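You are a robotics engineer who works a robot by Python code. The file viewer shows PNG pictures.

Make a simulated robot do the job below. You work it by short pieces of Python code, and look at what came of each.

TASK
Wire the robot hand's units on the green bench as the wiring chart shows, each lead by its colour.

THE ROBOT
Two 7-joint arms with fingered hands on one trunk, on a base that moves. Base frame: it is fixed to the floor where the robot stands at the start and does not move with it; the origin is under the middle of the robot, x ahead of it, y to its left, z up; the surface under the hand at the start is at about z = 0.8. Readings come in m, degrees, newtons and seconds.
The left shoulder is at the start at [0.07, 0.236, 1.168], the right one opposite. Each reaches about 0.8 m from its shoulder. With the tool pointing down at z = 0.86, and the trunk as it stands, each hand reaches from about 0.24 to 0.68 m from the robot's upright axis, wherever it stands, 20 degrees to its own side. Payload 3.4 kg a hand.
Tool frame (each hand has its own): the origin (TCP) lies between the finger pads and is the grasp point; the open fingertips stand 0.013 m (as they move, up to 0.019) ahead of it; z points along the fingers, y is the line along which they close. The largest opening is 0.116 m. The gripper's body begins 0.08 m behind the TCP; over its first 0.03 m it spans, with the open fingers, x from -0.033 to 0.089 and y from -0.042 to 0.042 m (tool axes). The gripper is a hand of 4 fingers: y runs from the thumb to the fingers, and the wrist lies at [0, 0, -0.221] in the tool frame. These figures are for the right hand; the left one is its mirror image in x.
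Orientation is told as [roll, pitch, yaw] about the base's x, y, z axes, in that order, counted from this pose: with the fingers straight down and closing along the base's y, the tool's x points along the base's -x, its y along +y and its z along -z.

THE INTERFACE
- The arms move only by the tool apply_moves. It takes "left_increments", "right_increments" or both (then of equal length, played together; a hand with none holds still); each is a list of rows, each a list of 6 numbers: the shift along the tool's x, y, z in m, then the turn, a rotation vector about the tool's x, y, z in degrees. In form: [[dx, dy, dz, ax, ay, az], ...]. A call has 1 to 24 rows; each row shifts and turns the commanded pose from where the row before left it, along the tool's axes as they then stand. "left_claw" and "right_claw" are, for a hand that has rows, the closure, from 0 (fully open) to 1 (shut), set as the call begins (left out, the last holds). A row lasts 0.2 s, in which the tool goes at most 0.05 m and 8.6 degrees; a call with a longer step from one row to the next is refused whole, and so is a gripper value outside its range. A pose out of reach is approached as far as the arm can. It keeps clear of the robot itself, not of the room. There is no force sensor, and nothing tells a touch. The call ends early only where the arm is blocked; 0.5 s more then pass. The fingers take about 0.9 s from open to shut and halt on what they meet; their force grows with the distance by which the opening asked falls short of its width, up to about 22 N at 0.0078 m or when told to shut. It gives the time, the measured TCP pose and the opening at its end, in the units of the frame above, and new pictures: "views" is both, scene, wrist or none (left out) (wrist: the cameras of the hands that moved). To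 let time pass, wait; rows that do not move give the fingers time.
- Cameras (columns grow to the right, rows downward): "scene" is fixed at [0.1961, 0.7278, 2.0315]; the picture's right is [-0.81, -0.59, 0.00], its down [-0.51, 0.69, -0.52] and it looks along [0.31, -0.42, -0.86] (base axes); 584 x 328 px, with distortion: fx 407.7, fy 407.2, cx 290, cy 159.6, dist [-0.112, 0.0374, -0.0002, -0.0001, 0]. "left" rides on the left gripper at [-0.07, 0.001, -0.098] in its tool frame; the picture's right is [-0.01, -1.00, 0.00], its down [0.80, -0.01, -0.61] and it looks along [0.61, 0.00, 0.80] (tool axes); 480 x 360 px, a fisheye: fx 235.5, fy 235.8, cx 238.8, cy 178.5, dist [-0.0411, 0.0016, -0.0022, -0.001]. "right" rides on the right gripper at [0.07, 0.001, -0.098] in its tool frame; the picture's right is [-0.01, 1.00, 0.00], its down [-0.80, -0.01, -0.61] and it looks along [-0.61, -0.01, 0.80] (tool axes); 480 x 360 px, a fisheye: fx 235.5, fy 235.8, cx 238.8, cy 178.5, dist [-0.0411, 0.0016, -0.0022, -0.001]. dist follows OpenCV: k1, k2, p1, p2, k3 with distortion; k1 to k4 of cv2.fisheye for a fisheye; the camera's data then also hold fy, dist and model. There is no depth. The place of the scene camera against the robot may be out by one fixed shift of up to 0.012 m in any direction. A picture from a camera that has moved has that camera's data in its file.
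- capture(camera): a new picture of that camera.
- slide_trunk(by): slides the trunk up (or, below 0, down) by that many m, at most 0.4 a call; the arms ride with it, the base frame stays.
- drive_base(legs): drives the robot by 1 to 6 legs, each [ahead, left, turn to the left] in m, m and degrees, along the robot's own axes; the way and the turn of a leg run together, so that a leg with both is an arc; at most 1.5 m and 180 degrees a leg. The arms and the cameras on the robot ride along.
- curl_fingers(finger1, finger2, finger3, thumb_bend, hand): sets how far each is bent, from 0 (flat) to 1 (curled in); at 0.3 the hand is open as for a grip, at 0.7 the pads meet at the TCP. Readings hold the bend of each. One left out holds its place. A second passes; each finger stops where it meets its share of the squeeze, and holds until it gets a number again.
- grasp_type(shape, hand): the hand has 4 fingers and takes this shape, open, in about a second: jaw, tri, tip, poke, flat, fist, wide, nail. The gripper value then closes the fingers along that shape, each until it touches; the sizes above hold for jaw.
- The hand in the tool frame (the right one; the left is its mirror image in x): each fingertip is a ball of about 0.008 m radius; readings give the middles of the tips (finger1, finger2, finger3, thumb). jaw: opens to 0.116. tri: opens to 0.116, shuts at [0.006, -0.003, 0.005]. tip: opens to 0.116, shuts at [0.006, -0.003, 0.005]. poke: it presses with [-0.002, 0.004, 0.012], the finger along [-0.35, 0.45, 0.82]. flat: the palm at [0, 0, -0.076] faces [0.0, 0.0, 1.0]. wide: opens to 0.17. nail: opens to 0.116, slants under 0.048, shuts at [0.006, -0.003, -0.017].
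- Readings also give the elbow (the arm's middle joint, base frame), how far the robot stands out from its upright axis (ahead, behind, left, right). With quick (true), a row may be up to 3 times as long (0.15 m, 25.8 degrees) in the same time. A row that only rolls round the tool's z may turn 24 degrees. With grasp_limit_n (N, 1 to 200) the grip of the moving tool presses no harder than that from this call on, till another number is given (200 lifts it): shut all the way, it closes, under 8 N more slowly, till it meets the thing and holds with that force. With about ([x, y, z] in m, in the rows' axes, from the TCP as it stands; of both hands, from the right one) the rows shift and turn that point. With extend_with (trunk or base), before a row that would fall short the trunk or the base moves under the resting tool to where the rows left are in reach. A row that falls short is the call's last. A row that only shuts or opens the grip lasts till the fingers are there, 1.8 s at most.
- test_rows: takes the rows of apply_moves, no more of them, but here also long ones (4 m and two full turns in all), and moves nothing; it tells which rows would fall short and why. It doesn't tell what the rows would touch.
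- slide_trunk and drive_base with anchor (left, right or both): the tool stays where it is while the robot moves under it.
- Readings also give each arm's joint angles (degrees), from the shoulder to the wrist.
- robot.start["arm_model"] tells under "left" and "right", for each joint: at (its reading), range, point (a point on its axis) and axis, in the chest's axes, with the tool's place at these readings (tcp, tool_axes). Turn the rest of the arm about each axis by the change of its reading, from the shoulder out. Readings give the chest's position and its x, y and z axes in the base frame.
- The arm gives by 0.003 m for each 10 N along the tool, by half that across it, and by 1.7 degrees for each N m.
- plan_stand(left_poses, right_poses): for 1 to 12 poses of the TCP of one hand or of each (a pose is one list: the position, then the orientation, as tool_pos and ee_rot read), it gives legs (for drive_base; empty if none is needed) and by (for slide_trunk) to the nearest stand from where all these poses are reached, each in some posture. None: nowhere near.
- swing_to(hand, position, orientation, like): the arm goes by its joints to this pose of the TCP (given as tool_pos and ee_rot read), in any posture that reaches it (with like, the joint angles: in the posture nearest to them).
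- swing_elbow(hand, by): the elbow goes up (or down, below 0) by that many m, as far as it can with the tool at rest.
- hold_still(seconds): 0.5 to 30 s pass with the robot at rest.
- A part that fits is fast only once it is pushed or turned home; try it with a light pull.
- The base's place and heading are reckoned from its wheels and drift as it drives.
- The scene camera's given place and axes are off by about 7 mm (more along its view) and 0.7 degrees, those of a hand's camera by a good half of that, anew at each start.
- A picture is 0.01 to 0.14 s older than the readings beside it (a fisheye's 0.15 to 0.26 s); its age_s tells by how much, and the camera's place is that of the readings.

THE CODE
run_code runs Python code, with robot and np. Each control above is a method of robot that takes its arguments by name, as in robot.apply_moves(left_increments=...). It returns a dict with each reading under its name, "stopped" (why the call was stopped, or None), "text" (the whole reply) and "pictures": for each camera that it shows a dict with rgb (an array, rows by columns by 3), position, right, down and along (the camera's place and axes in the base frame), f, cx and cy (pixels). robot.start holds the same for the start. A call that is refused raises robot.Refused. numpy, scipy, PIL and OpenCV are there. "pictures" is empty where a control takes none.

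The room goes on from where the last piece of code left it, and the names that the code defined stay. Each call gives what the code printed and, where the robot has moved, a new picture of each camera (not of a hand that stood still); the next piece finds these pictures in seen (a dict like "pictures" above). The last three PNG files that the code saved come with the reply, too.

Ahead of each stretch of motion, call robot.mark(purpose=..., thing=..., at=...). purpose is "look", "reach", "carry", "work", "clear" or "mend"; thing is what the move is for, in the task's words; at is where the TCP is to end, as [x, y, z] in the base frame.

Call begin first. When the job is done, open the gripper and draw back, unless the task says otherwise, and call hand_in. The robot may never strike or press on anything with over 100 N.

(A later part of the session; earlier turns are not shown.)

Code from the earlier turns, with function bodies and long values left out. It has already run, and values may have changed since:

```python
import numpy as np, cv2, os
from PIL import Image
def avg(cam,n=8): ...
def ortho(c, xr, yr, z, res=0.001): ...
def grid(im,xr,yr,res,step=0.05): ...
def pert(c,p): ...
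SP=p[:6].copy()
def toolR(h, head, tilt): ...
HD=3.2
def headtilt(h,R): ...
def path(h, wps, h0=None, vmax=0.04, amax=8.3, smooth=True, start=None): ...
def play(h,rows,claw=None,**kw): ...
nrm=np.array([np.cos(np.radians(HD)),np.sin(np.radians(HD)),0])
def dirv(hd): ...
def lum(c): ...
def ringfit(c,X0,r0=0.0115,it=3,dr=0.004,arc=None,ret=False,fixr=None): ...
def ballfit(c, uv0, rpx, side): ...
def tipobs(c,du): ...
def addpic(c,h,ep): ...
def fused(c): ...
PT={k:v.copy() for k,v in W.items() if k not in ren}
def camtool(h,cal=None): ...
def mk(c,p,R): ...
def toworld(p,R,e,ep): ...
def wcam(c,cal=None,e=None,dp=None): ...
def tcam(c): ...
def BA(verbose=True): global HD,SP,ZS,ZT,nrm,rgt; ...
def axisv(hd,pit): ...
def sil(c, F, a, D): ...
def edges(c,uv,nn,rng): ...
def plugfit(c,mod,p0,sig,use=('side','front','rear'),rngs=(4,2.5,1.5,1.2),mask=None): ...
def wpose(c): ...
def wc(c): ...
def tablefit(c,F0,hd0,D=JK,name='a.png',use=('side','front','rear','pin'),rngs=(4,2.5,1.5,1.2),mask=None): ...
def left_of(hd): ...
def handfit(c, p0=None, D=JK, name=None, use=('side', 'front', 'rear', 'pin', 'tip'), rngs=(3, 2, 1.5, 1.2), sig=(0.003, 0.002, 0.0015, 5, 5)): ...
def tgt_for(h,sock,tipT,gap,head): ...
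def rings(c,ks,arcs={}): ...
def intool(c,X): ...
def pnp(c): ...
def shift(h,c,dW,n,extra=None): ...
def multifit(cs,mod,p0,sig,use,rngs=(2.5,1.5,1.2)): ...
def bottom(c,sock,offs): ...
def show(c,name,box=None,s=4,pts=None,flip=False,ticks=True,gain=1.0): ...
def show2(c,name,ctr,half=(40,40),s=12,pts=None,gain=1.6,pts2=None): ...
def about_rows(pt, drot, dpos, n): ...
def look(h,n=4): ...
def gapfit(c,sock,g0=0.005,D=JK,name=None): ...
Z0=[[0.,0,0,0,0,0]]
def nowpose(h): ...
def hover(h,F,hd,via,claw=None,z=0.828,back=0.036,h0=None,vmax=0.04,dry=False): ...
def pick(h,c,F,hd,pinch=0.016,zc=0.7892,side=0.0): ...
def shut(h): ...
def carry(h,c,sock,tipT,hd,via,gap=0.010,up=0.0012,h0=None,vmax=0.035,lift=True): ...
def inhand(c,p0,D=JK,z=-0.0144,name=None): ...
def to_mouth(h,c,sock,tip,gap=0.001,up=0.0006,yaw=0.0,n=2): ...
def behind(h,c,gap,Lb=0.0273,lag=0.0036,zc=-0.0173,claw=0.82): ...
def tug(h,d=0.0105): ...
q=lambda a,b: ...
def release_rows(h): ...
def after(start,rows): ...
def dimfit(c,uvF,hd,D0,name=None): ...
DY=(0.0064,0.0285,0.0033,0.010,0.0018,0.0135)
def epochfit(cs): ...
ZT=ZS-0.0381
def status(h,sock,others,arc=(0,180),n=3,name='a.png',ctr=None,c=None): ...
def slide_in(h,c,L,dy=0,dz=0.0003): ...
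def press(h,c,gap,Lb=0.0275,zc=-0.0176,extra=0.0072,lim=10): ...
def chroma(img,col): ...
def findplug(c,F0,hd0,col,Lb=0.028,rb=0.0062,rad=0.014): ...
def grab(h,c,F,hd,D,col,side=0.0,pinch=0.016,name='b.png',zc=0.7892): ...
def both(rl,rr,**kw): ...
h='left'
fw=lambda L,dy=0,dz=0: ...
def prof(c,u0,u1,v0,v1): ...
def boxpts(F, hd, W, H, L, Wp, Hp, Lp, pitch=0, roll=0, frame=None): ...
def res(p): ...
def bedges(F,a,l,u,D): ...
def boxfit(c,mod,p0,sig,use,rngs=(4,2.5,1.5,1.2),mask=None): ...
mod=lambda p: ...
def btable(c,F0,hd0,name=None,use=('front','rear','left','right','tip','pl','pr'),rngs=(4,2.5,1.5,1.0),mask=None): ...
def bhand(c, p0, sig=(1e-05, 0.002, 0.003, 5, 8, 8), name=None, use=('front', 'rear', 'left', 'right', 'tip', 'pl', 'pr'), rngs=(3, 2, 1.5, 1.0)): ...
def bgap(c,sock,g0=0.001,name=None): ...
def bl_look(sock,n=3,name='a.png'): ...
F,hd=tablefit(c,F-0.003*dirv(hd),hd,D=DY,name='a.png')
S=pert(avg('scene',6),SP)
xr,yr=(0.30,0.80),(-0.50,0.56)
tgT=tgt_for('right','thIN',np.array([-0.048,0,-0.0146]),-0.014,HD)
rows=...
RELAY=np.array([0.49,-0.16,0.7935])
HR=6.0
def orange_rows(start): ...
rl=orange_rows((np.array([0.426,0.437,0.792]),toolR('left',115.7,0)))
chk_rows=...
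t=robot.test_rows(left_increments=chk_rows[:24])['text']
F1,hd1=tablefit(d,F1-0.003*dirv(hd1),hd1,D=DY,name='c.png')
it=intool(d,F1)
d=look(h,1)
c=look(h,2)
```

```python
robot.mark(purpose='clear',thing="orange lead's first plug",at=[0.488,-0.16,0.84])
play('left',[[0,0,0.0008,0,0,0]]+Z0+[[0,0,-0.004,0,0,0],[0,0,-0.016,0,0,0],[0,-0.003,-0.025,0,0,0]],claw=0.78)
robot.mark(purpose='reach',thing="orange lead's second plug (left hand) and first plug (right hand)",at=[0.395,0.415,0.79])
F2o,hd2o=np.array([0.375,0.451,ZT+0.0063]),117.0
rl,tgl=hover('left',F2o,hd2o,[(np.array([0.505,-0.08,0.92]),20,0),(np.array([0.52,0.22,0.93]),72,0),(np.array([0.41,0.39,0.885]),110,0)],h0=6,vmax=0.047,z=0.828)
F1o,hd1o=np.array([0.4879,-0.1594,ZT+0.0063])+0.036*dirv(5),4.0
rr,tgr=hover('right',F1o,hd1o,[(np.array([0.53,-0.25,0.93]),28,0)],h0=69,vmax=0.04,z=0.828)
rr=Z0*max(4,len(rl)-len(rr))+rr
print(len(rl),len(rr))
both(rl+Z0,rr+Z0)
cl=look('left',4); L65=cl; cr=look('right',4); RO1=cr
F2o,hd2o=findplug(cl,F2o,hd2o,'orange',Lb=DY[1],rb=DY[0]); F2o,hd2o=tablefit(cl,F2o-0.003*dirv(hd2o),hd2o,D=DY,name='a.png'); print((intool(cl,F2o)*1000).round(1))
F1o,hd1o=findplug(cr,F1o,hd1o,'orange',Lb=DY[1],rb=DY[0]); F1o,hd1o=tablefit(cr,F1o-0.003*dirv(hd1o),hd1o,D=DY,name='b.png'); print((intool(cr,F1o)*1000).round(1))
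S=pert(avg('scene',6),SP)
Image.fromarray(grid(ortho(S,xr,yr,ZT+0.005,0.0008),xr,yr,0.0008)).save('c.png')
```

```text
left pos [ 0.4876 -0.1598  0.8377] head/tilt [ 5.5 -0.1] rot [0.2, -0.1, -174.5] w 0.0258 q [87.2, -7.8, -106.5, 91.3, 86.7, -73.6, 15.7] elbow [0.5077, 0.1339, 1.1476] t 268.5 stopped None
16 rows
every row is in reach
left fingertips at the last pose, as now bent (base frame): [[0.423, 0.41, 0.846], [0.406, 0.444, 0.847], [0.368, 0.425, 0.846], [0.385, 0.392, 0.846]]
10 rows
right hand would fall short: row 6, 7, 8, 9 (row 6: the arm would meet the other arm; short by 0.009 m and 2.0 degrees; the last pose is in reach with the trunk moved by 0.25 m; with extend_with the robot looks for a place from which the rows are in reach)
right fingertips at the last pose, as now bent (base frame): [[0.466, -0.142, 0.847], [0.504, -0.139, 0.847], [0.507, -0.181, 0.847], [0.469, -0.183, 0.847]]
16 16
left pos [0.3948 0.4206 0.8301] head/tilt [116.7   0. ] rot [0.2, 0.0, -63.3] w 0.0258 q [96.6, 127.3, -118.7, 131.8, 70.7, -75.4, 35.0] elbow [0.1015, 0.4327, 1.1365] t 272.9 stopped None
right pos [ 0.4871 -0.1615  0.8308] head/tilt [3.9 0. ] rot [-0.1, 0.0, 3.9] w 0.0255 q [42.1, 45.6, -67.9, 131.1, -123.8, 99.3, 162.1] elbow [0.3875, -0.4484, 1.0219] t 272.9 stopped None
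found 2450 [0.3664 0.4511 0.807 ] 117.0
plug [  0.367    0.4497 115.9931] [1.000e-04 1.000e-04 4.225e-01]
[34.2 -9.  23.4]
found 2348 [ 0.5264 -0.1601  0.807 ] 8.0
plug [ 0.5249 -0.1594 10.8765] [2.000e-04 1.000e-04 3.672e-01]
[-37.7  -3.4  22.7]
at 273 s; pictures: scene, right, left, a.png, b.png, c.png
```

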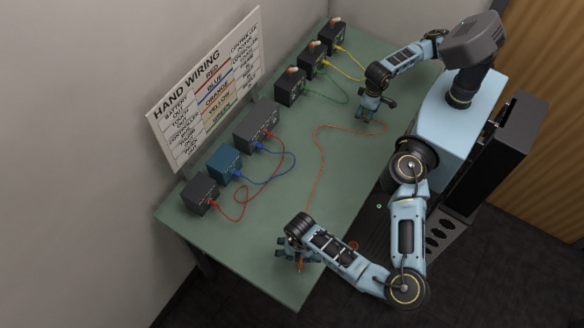

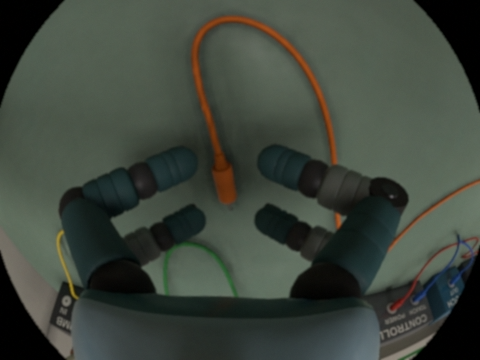

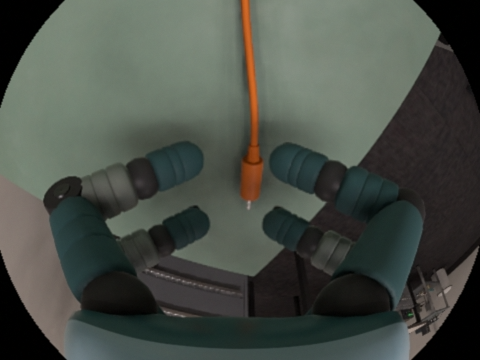

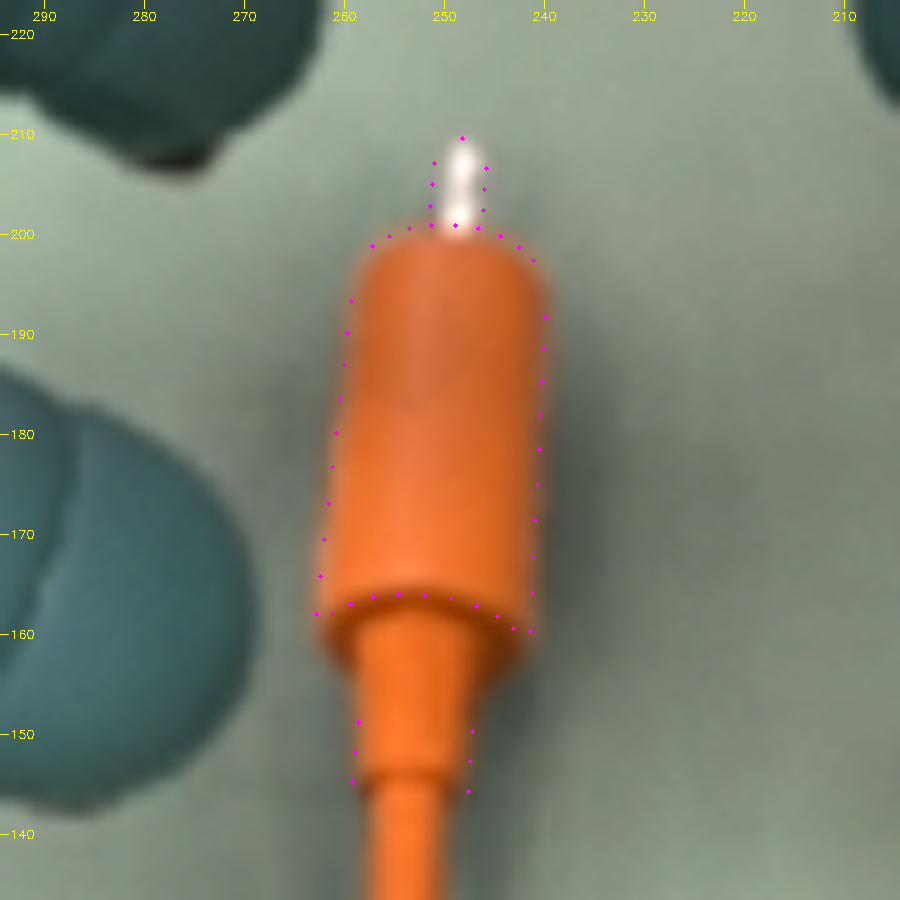

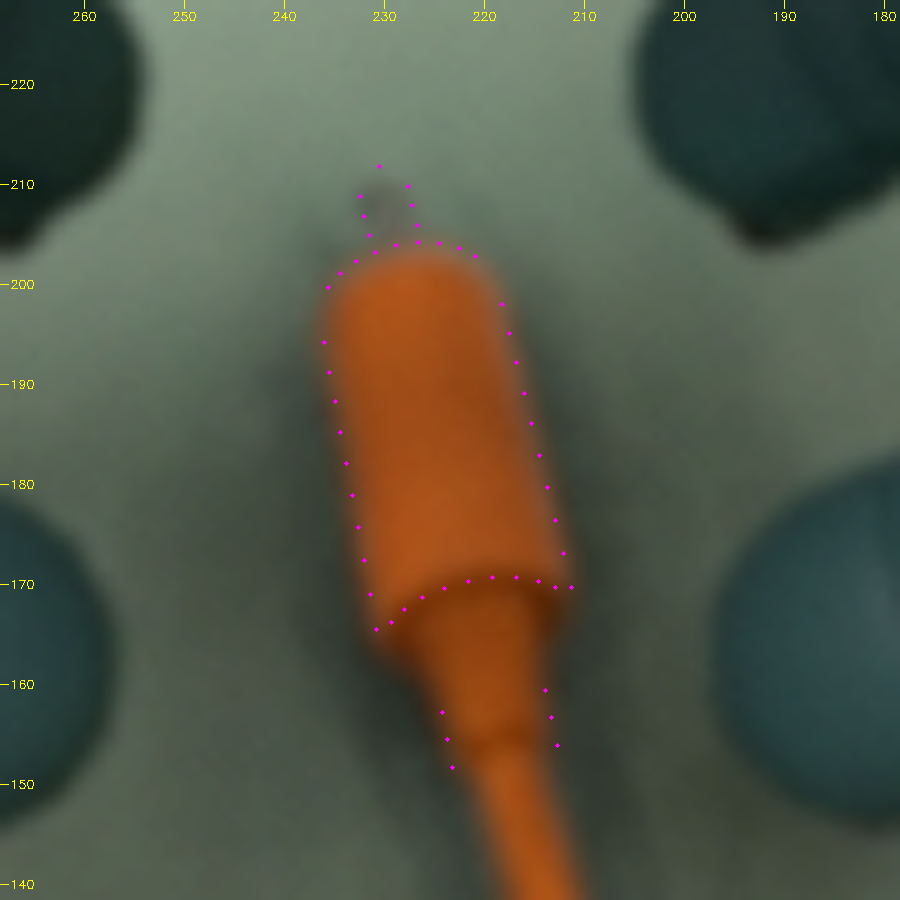

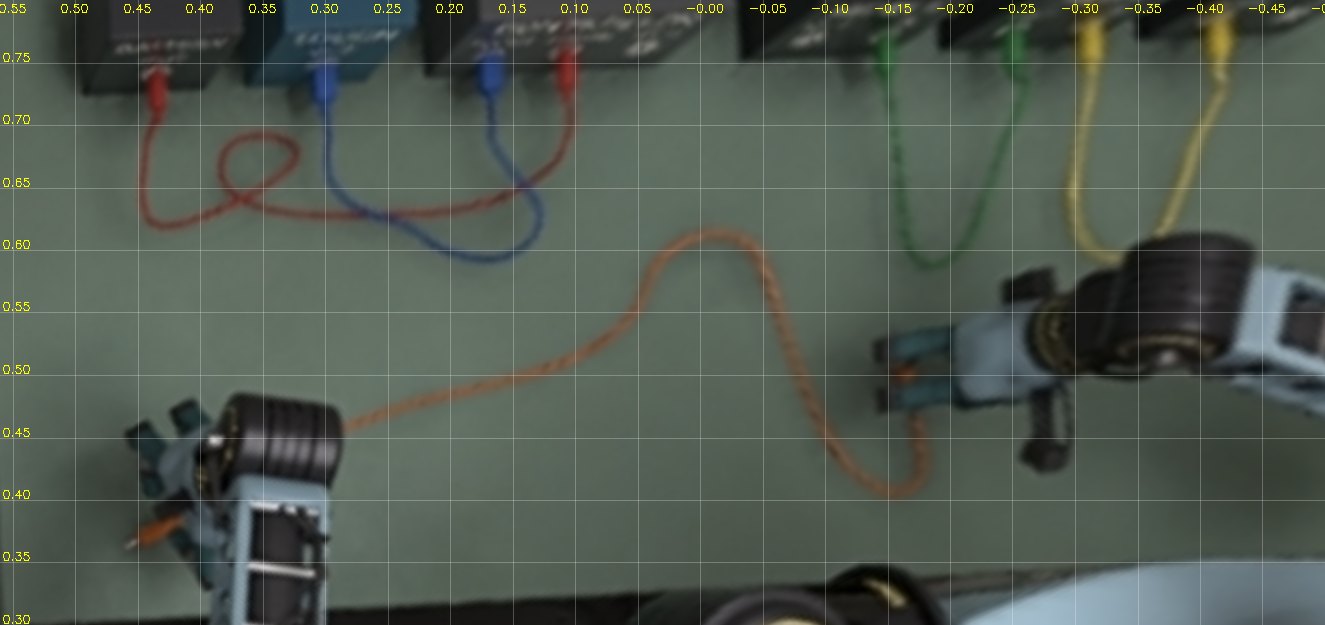

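```python
h='left'; c=L65; F,hd=F2o,hd2o
tgp=F-0.036*dirv(hd); tgp[2]=0.789
VIA=[(np.array([0.398,0.41,0.90]),112,0),(np.array([0.52,0.33,1.0]),80,0),(np.array([0.615,0.18,1.0]),40,0),(np.array([0.605,0.072,0.89]),8,0)]
chk_rows=path(h,[(tgp,hd,0)],start=wpose(c),h0=116)+path(h,VIA+[(np.array([0.715,0.063,0.82]),HD,0)],start=(tgp,toolR(h,hd,0)),h0=116,vmax=0.05)
t=robot.test_rows(left_increments=chk_rows[:24])['text']; print(len(chk_rows),t[:300]); assert t.startswith('every row')
robot.mark(purpose='reach',thing="orange lead's second plug",at=[0.386,0.415,0.79])
d=pick(h,c,F,hd,pinch=0.017,zc=0.7888)
F1,hd1=findplug(d,F,hd,'orange',Lb=DY[1],rb=DY[0],rad=0.008); F1,hd1=tablefit(d,F1-0.003*dirv(hd1),hd1,D=DY,name='c.png'); it=intool(d,F1); print('before shut',(it*1000).round(1)); L66=d
assert abs(it[1])<0.004 and 0.030<it[0]<0.041 and it[2]<-0.0135
robot.mark(purpose='carry',thing="orange lead's second plug to CONTROLLER BUS",at=[0.69,0.06,0.826])
play(h,[[0,0,-0.0008,0,0,0]]+Z0*3,claw=1.0,grasp_limit_n=5)
d=look(h,2); print('shut',d['tips'].tolist(),wpose(d)[0].round(4)); L67=d
F2,hd2=tablefit(d,F1-wpose(d)[1][:,1]*it[1],hd1,D=DY,name='c.png',use=('side','front','rear')); it=intool(d,F2)
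yaw=(hd2-headtilt(h,wpose(d)[1])[0]+180)%360-180; print('held',(it*1000).round(1),'yaw',round(yaw,1))
assert 0.030<it[0]<0.041 and abs(it[1])<0.003 and 0.022<abs(d['tips'][1,1]-d['tips'][2,1])<0.0285
tipT=np.array([it[0]+DY[5],it[1],-0.0132])
rows,tg=carry(h,d,'bus',tipT,HD-yaw*0.5,VIA,gap=0.009,vmax=0.048,h0=116,up=0.0008)
play(h,rows+Z0,claw=1.0,grasp_limit_n=4)
c=look(h,2); L68=c; rings(c,['bus','midOUT'],{'bus':(0,180)}); pnp(c); c['hole']=intool(c,PT['bus']); print('hole',(c['hole']*1000).round(1),(c['tips']*1000).round(1).tolist())
pT,_,_,_=handfit(L67,[it[0],it[1],it[2],-yaw,0],D=DY,use=('side','front','rear'),rngs=(2.5,1.5,1.2),sig=(1e-5,.002,.003,5,10))
p,F_,a_,im=handfit(c,pT,D=DY,use=('side','front','rear'),rngs=(3,2.5,1.5,1.2),sig=(1e-5,.002,.003,5,10),name='b.png')
show2(c,'a.png',(235,240),(32,40),12,gain=2.0)
```

```text
19 every row is in reach
left fingertips at the last pose, as now bent (base frame): [[0.7, 0.033, 0.835], [0.738, 0.035, 0.836], [0.736, 0.077, 0.835], [0.699, 0.075, 0.835]]
left pos [0.3886 0.4107 0.7907] head/tilt [1.159e+02 1.000e-01] rot [0.2, 0.1, -64.1] w 0.0264 q [95.6, 124.8, -126.5, 129.7, 65.7, -68.1, 36.8] elbow [0.1071, 0.438, 1.136] t 274.7 stopped None
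down [[-0.0186, 0.0208, -0.0176], [0.0187, 0.0208, -0.0184], [0.019, -0.0194, -0.018], [-0.0183, -0.0199, -0.0175]] [0.3842 0.4139 0.7912]
found 2390 [0.3665 0.4526 0.807 ] 115.99313777579924
plug [  0.3682   0.4487 116.027 ] [1.000e-04 1.000e-04 4.239e-01]
before shut [ 38.3   1.1 -15.7]
left pos [0.3868 0.4106 0.7924] head/tilt [115.9   0. ] rot [0.1, 0.0, -64.1] w 0.0036 q [95.6, 124.8, -126.4, 129.9, 65.9, -68.1, 36.7] elbow [0.1084, 0.4351, 1.1369] t 276.2 stopped None
shut [[-0.0192, 0.0094, -0.0169], [0.019, 0.0129, -0.0176], [0.0193, -0.0134, -0.0167], [-0.0181, -0.0081, -0.0166]] [0.3829 0.4128 0.7921]
plug [  0.3653   0.4483 115.6895] [1.000e-04 2.000e-04 4.371e-01]
held [ 39.6  -0.  -14.9] yaw -0.5
22 rows
every row is in reach
left fingertips at the last pose, as now bent (base frame): [[0.669, 0.048, 0.84], [0.707, 0.046, 0.841], [0.706, 0.071, 0.841], [0.669, 0.065, 0.841]]
left pos [0.6858 0.0572 0.8236] head/tilt [ 2.8 -0.2] rot [-0.2, -0.2, -177.2] w 0.0035 q [83.7, 24.2, -103.1, 80.0, 86.9, -73.7, -30.1] elbow [0.5047, 0.2874, 1.1335] t 281.9 stopped None
  bus [236.8 266.3] 11.17 [-0.   1.  -1.2] 0.02 43
  midOUT [ 71.3 247.4] 11.34 [ 0.  -0.3 -1.5] 0.03 47
pnp [ 1.  -0.9  0.6] [-0.04 -0.02  0.04] 2.7
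hole [ 62.7  -0.9 -14.5] [[-19.0, 8.0, -18.1], [18.8, 12.0, -17.1], [19.0, -12.3, -18.5], [-18.7, -7.7, -18.2]]
in hand [ 39.6  -0.1 -14.5] [-0.5 -1.4] sd [0.  0.1 0.1] [0.5 0.4] tip [ 53.1  -0.3 -14.1]
in hand [ 39.6   0.3 -13.1] [ 0.7 -5.1] sd [0.  0.1 0.1] [0.3 0.3] tip [ 53.    0.4 -11.9]
at 282 s; pictures: scene, left, c.png, b.png, a.png
```

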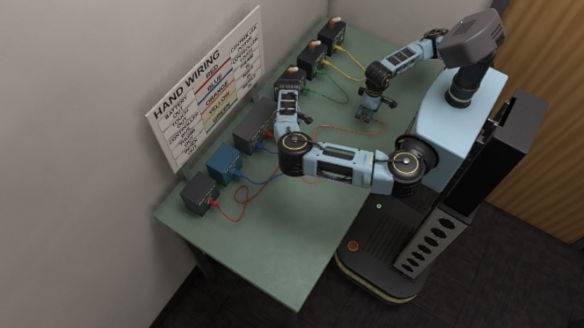

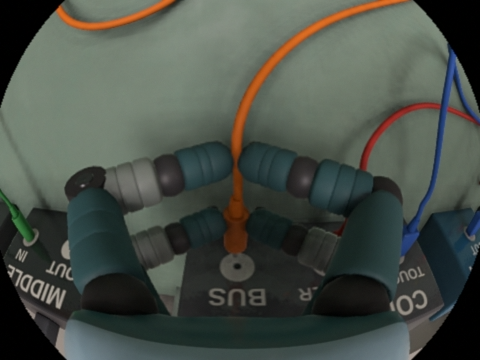

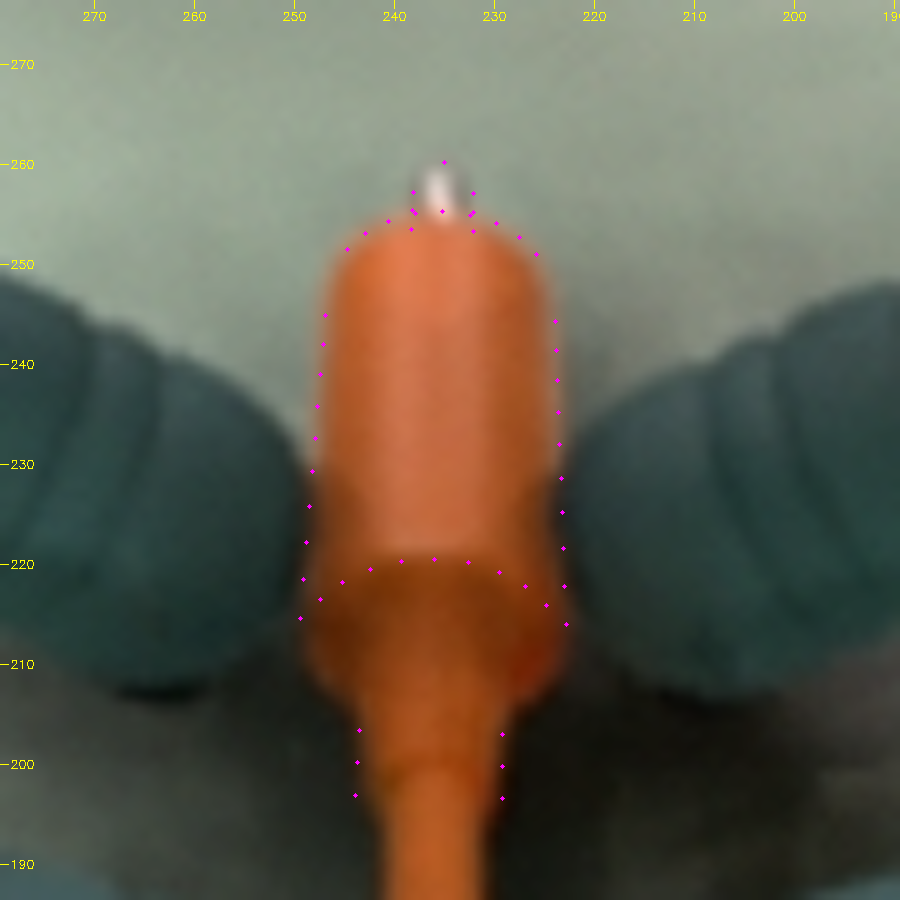

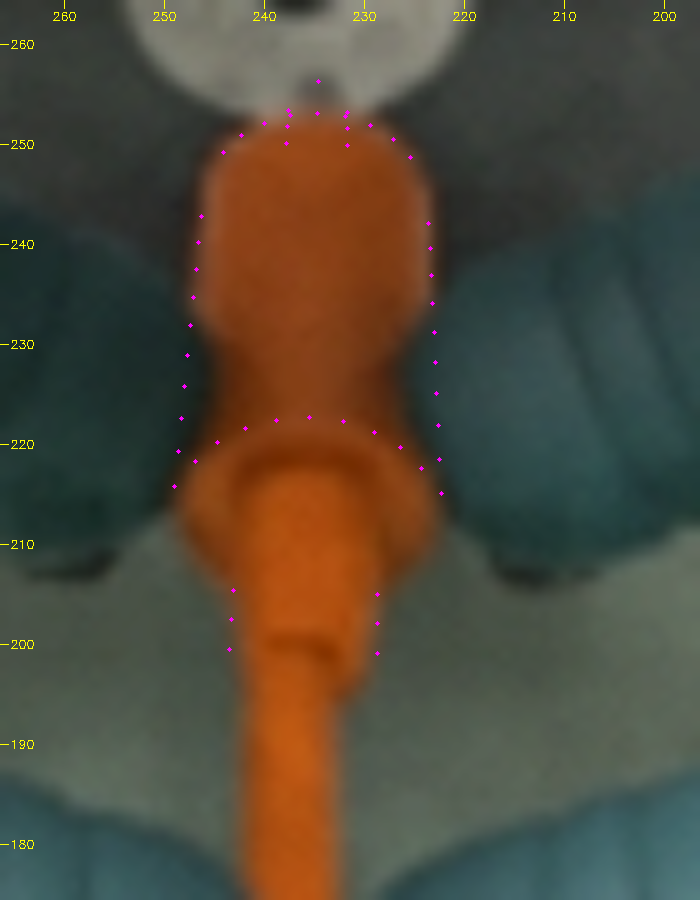

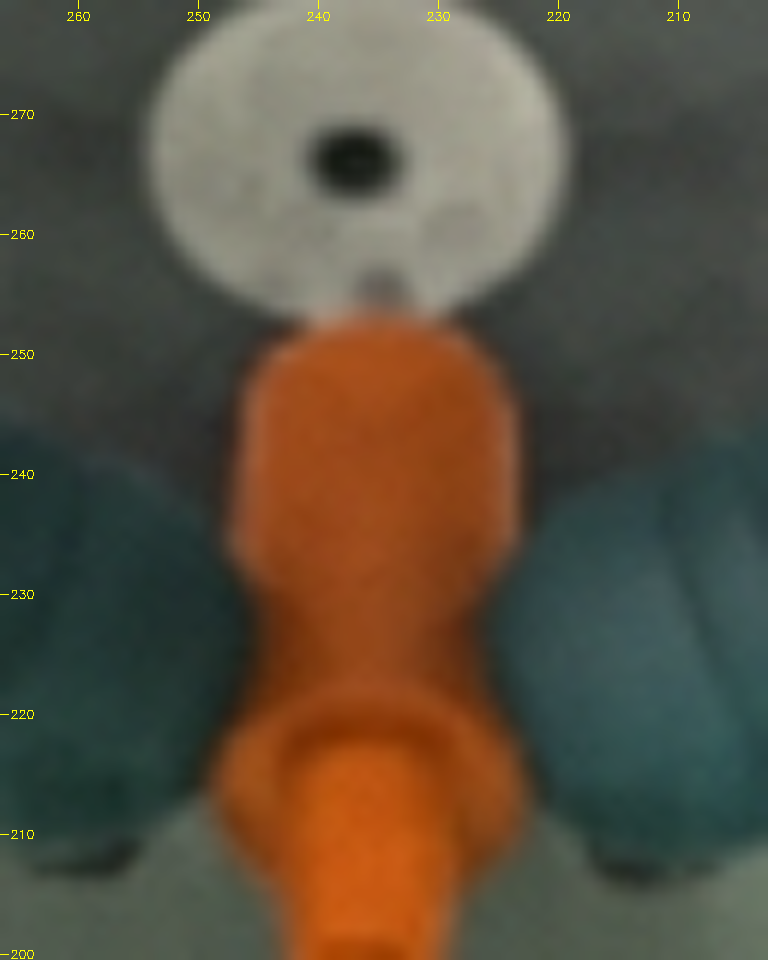

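```python
tip=np.array([0.0531,0.0003,-0.0127])
robot.mark(purpose='work',thing="orange plug into CONTROLLER BUS",at=[0.703,0.059,0.825])
play(h,to_mouth(h,c,'bus',tip,gap=0.001,up=0.0003,yaw=0)+Z0)
c=look(h,1); rings(c,['bus','midOUT'],{'bus':(0,180)}); pnp(c); c['hole']=intool(c,PT['bus']); e=c['hole']-tip; print('err',(e*1000).round(1),(c['tips']*1000).round(1).tolist())
show2(c,'a.png',(235,240),(32,40),12,gain=2.0,pts=[c['obs']['bus']]); L69=c
if abs(e[1])<0.0009 and -0.0003<e[2]<0.0015 and -0.001<e[0]<0.004:
    nT=wpose(c)[1].T@nrm; L_=e[0]+0.0090
    play(h,[fw(L_/3,e[1],0.0002),fw(L_/3),fw(L_/3)]+Z0*2,claw=1.0,grasp_limit_n=5)
    c=look(h,2); rings(c,['bus','midOUT'],{'bus':(15,165)}); pnp(c); c['hole']=intool(c,PT['bus']); print('hole',(c['hole']*1000).round(1),(c['tips']*1000).round(1).tolist())
    g=gapfit(c,'bus',0.007,DY,'b.png'); L70=c
```

```text
to mouth [ 8.6 -1.2 -2.1]
left pos [0.6935 0.0584 0.825 ] head/tilt [ 2.8 -0.2] rot [-0.2, -0.2, -177.2] w 0.0035 q [84.2, 23.3, -103.8, 77.5, 88.1, -73.3, -31.9] elbow [0.5017, 0.2835, 1.1353] t 282.8 stopped None
  bus [233.5 259.7] 11.15 [-0.   0.1  0.1] 0.01 39
  midOUT [ 65.6 241.2] 11.12 [ 0.  -0.5  0.1] 0.06 70
pnp [ 0.3 -0.1 -0.3] [0.01 0.01 0.03] 0.3
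err [ 2.3  0.8 -1.3] [[-19.0, 8.0, -18.1], [18.8, 12.0, -17.1], [19.0, -12.3, -18.5], [-18.7, -7.7, -18.2]]
at 283 s; pictures: scene, left, a.png
```

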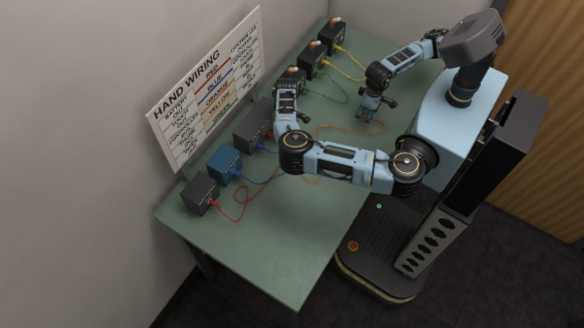

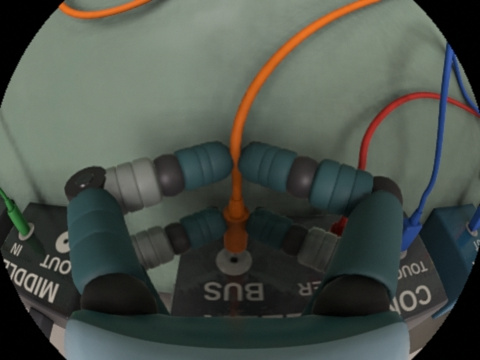

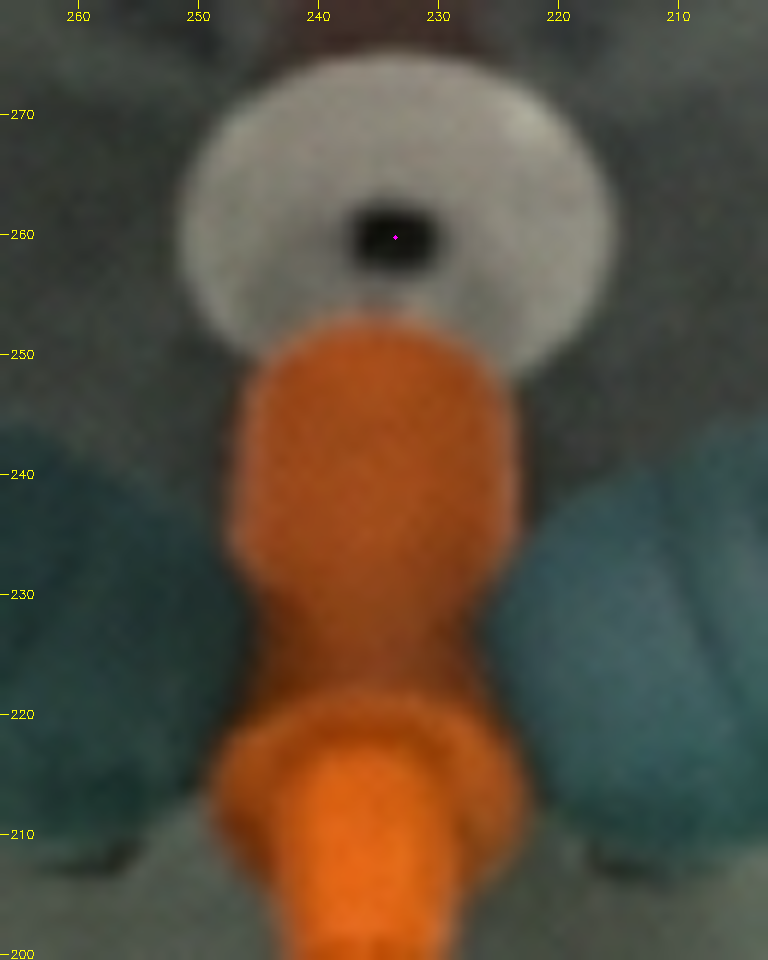

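```python
nT=wpose(c)[1].T@nrm
play(h,[fw(0.0012,0.0007,-0.0019)]+Z0*2)
c=look(h,1); rings(c,['bus','midOUT'],{'bus':(0,180)}); pnp(c); c['hole']=intool(c,PT['bus']); e=c['hole']-tip; print('err',(e*1000).round(1),(c['tips']*1000).round(1).tolist())
show2(c,'a.png',(235,240),(32,40),12,gain=2.0,pts=[c['obs']['bus']]); L69=c
if abs(e[1])<0.0009 and -0.0003<e[2]<0.0015 and -0.001<e[0]<0.004:
    L_=e[0]+0.0088
    play(h,[fw(L_/3,e[1],0.0002),fw(L_/3),fw(L_/3)]+Z0*2,claw=1.0,grasp_limit_n=5)
    c=look(h,2); rings(c,['bus','midOUT'],{'bus':(15,165)}); pnp(c); c['hole']=intool(c,PT['bus']); print('hole',(c['hole']*1000).round(1),(c['tips']*1000).round(1).tolist())
    g=gapfit(c,'bus',0.007,DY,'b.png'); L70=c
```

```text
left pos [0.6954 0.0584 0.8279] head/tilt [ 2.8 -0.1] rot [-0.3, -0.1, -177.2] w 0.0035 q [84.3, 22.9, -103.6, 76.9, 88.3, -73.5, -32.2] elbow [0.5061, 0.2791, 1.1411] t 283.6 stopped None
  bus [235.8 254.7] 11.19 [-0.   0.5  0.4] 0.07 34
  midOUT [ 67.  237.4] 11.25 [-0.   0.1  0.1] 0.05 66
pnp [ 0.2 -0.5 -0.4] [-0.02  0.01  0.03] 0.7
err [ 0.6 -0.5  1.4] [[-19.0, 8.0, -18.1], [19.6, 11.1, -18.2], [19.0, -12.3, -18.5], [-18.7, -7.7, -18.2]]
left pos [0.7061 0.0595 0.8272] head/tilt [ 2.8 -0.2] rot [-0.2, -0.2, -177.2] w 0.0029 q [83.9, 21.7, -103.0, 73.6, 88.8, -73.9, -34.4] elbow [0.5049, 0.275, 1.1352] t 285.4 stopped None
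  bus [234.3 245.1] 11.15 [ 0.  -0.3  0.4] 0.04 28
  midOUT [ 59.9 228.4] 11.07 [ 0.  -0.6  0.4] 0.17 94
pnp [ 0.1  0.3 -0.5] [0.02 0.01 0.02] 0.4
hole [ 42.9   0.7 -11.7] [[-19.0, 8.0, -18.1], [19.3, 8.2, -20.0], [18.6, -8.9, -20.4], [-18.7, -7.7, -18.2]]
gap mm 6.5 yaw [0.]
at 285 s; pictures: scene, left, a.png, b.png
```

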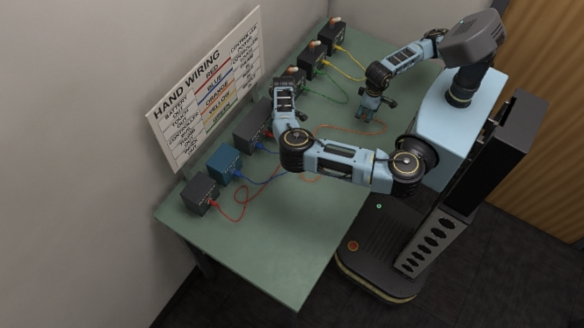

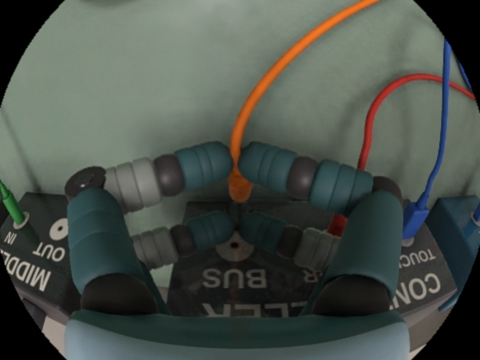

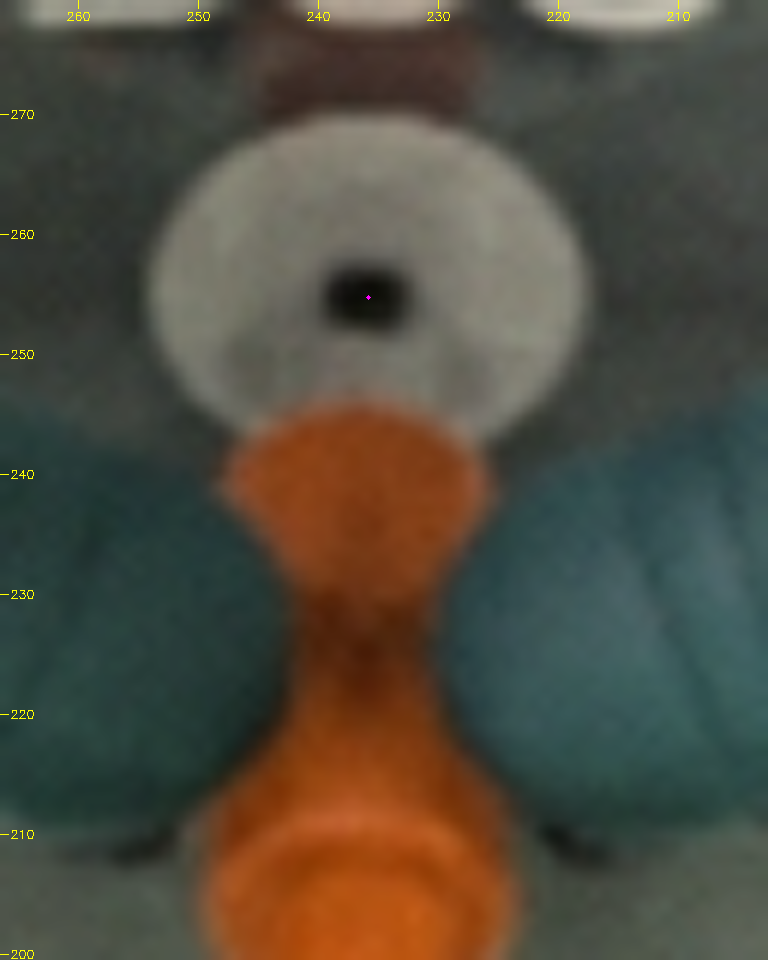

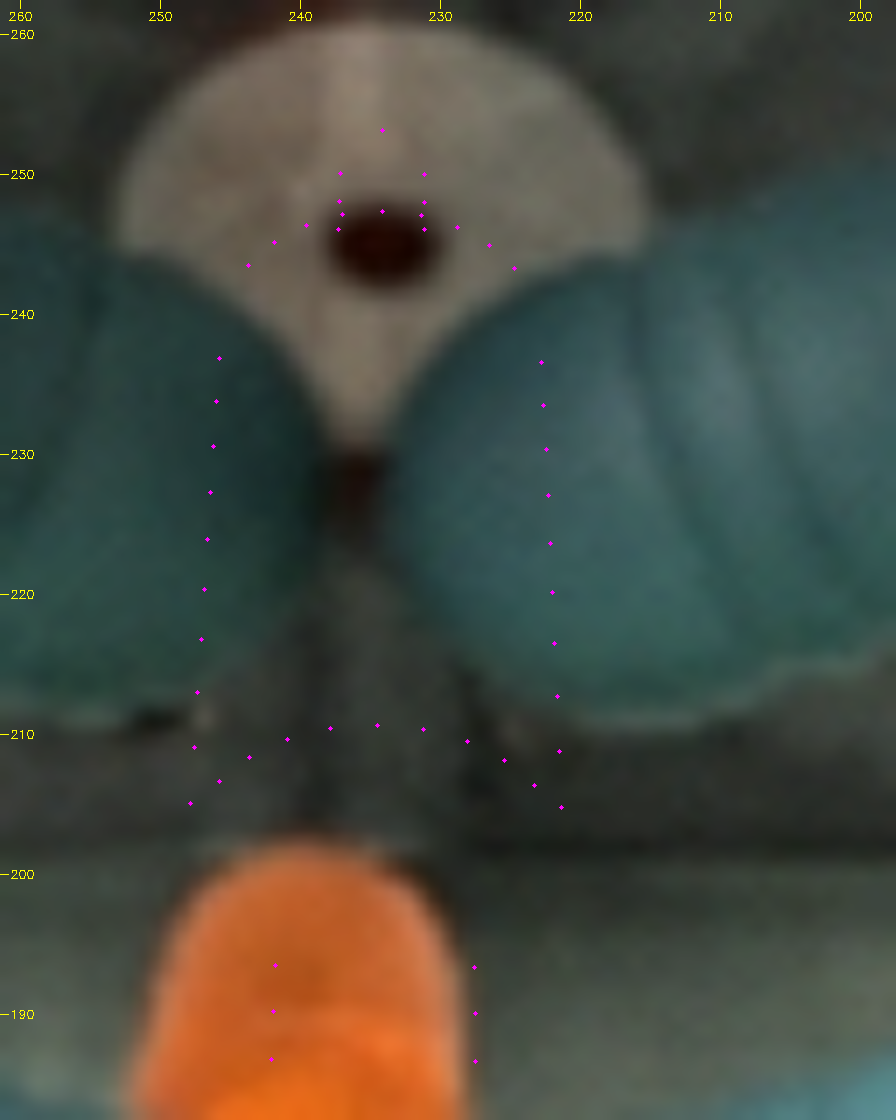

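```python
robot.mark(purpose='mend',thing="orange plug that crept out of the pinch: lay it down before BUS",at=[0.676,0.058,0.80])
play(h,[[-0.010,0,0.003,0,0,0],[-0.009,0,0.007,0,0,0],[-0.007,0,0.008,0,0,0],[-0.004,0,0.008,0,0,0]]+Z0)
play(h,Z0*2+[[0,0,0.002,0,0,0]]+Z0,claw=0.78)
c=look(h,3); L71=c; rings(c,['bus','midOUT']); pnp(c)
F,hd=findplug(c,wpose(c)[0]+0.039*nrm,HD,'orange',Lb=DY[1],rb=DY[0]); F,hd=tablefit(c,F-0.003*dirv(hd),hd,D=DY,name='a.png'); print((intool(c,F)*1000).round(1),wpose(c)[0].round(4))
```

```text
left pos [0.6763 0.0582 0.8006] head/tilt [ 2.8 -0.1] rot [-0.3, -0.1, -177.2] w 0.0029 q [81.7, 24.3, -104.7, 80.8, 85.0, -71.1, -28.9] elbow [0.4977, 0.2851, 1.1257] t 286.7 stopped None
left pos [0.6767 0.0589 0.7995] head/tilt [ 2.7 -0.1] rot [-0.2, -0.1, -177.3] w 0.0256 q [81.5, 24.3, -104.8, 80.5, 84.9, -71.0, -28.9] elbow [0.4982, 0.2861, 1.1249] t 288.8 stopped None
  bus [233.3 306.9] 11.17 [-0.   0.5  0.1] 0.08 53
  midOUT [ 64.6 279.5] 11.18 [ 0.  -0.2 -0.1] 0.02 62
pnp [ 0.4 -0.4 -0.2] [-0.01  0.02  0.02] 0.6
found 2321 [0.7157 0.0589 0.807 ] -3.101797198747338
plug [ 0.7122  0.0591 -3.7995] [1.000e-04 1.000e-04 2.843e-01]
[36.5  5.3 -7.9] [0.6754 0.0625 0.7992]
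at 289 s; pictures: scene, left, a.png
```

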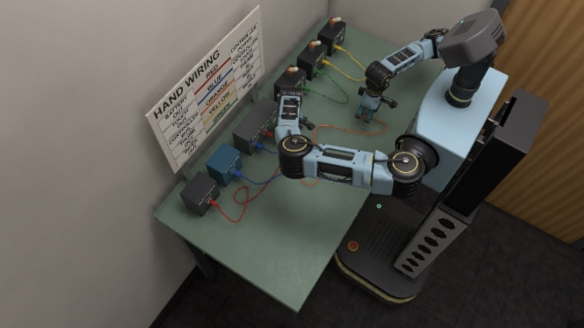

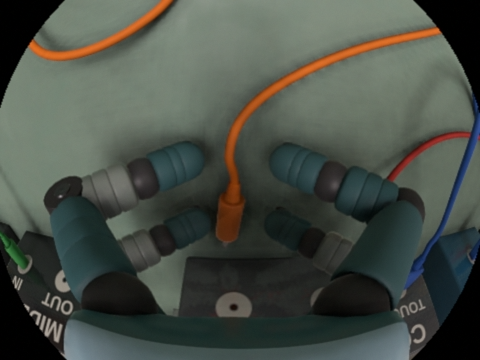

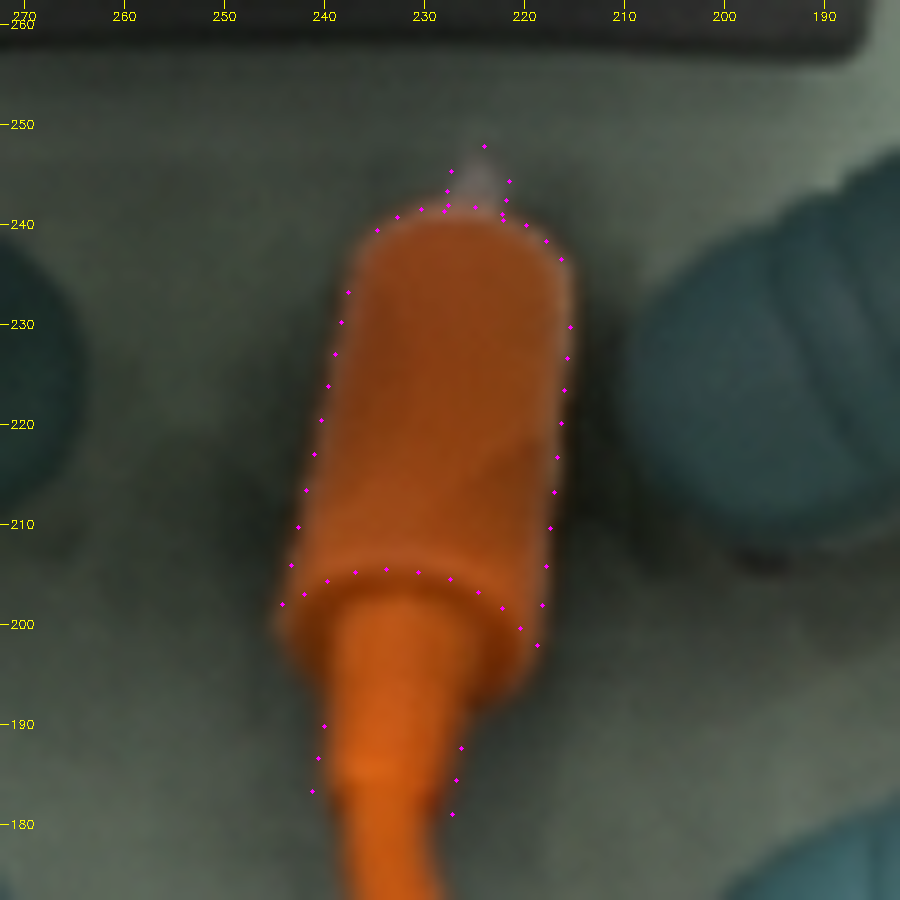

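```python
hg=-1.5; pinchpt=F-0.0165*dirv(hd); tgp=pinchpt-0.019*dirv(hg)
pw,Rw=wpose(c)
rows=path(h,[(np.r_[tgp[:2],0.7965],hg,0)],start=(pw,Rw))+[[0,0,0.0045,0,0,0],[0,0,0.003,0,0,0]]
play(h,rows)
play(h,[[0,0,-0.0008,0,0,0]]+Z0*3,claw=1.0,grasp_limit_n=5)
d=look(h,2); L72=d; rings(d,['bus','midOUT']); pnp(d); print('shut',d['tips'].tolist(),wpose(d)[0].round(4))
F2,hd2=tablefit(d,F,hd,D=DY,name='c.png',use=('side','front','rear')); it=intool(d,F2)
yaw=(hd2-headtilt(h,wpose(d)[1])[0]+180)%360-180; print('held',(it*1000).round(1),'yaw',round(yaw,1))
assert 0.030<it[0]<0.041 and abs(it[1])<0.003 and 0.022<abs(d['tips'][1,1]-d['tips'][2,1])<0.0285 and it[2]<-0.0135
pT,_,_,_=handfit(d,[it[0],it[1],it[2],-yaw,0],D=DY,use=('side','front','rear'),rngs=(2.5,1.5,1.2),sig=(1e-5,.002,.003,5,10))
robot.mark(purpose='carry',thing="orange lead's second plug to CONTROLLER BUS",at=[0.693,0.059,0.825])
tipT=np.array([it[0]+DY[5],it[1]-DY[5]*np.sin(np.radians(yaw)),it[2]+0.001]); hh=HD-yaw*0.8
tg=tgt_for(h,'bus',tipT,0.006,hh)+[0,0,0.0012]; pw,Rw=wpose(d); pre=tg-0.005*nrm+[0,0,-0.001]
rows=[[0,0,-0.009,0,0,0]]+path(h,[(pre,hh,0)],start=(pw+[0,0,0.007],Rw),vmax=0.015)+path(h,[(tg,hh,0)],start=(pre,toolR(h,hh,0)))+Z0*2
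play(h,rows,claw=1.0,grasp_limit_n=4)
c=look(h,2); L73=c; rings(c,['bus','midOUT'],{'bus':(0,180)}); pnp(c); c['hole']=intool(c,PT['bus']); print('hole',(c['hole']*1000).round(1),(c['tips']*1000).round(1).tolist())
p,F_,a_,im=handfit(c,pT,D=DY,use=('side','front','rear'),rngs=(3,2.5,1.5,1.2),sig=(1e-5,.002,.003,5,10),name='b.png')
show2(c,'a.png',(235,240),(32,40),12,gain=2.0)
```

```text
left pos [0.6755 0.0572 0.7908] head/tilt [-1.5  0.3] rot [-0.2, 0.3, 178.5] w 0.0253 q [80.5, 23.6, -105.0, 79.5, 84.0, -70.0, -33.2] elbow [0.4991, 0.2819, 1.1206] t 289.8 stopped None
left pos [0.677  0.0581 0.7917] head/tilt [-1.5  0.2] rot [-0.2, 0.2, 178.5] w 0.0042 q [80.5, 23.6, -104.9, 79.3, 84.1, -70.1, -33.4] elbow [0.5026, 0.2799, 1.1178] t 291.2 stopped None
  bus [243.4 317.7] 11.08 [ 0.  -0.2  0.5] 0.01 30
  midOUT [ 73.1 295.2] 11.05 [ 0.  -0.4  0.6] 0.12 94
pnp [ 0.1  0.2 -0.5] [0.01 0.02 0.02] 0.4
shut [[-0.0189, 0.0089, -0.0181], [0.0192, 0.01, -0.018], [0.0195, -0.0149, -0.0188], [-0.0181, -0.0091, -0.0173]] [0.6762 0.0617 0.7909]
plug [ 0.7132  0.0626 -2.1806] [2.000e-04 1.000e-04 5.139e-01]
held [ 37.   -1.7 -15.9] yaw -1.0
in hand [ 37.   -1.6 -15.7] [ 2.  -2.6] sd [0.  0.1 0.1] [0.4 0.3] tip [ 50.5  -1.1 -15.1]
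left pos [0.6923 0.0533 0.8261] head/tilt [ 2.8 -0.4] rot [0.3, -0.4, -177.2] w 0.003 q [84.7, 22.9, -103.7, 77.8, 88.9, -73.4, -31.4] elbow [0.5056, 0.2787, 1.1346] t 293.1 stopped None
  bus [242.9 261.8] 11.1 [-0.   0.   1.4] 0.01 38
  midOUT [ 72.9 243.4] 11.37 [-0.1  1.3  1.5] 0.04 42
pnp [-1.  -0.1 -0.7] [ 0.    0.02 -0.03] 1.7
hole [ 57.9  -4.8 -13.9] [[-18.9, 8.9, -18.1], [19.6, 10.3, -16.3], [19.1, -14.0, -18.1], [-18.1, -9.1, -17.3]]
in hand [ 37.   -1.3 -13.3] [ 2.  -5.2] sd [0.  0.1 0.1] [0.4 0.3] tip [ 50.5  -0.9 -12.1]
at 293 s; pictures: scene, left, c.png, b.png, a.png
```

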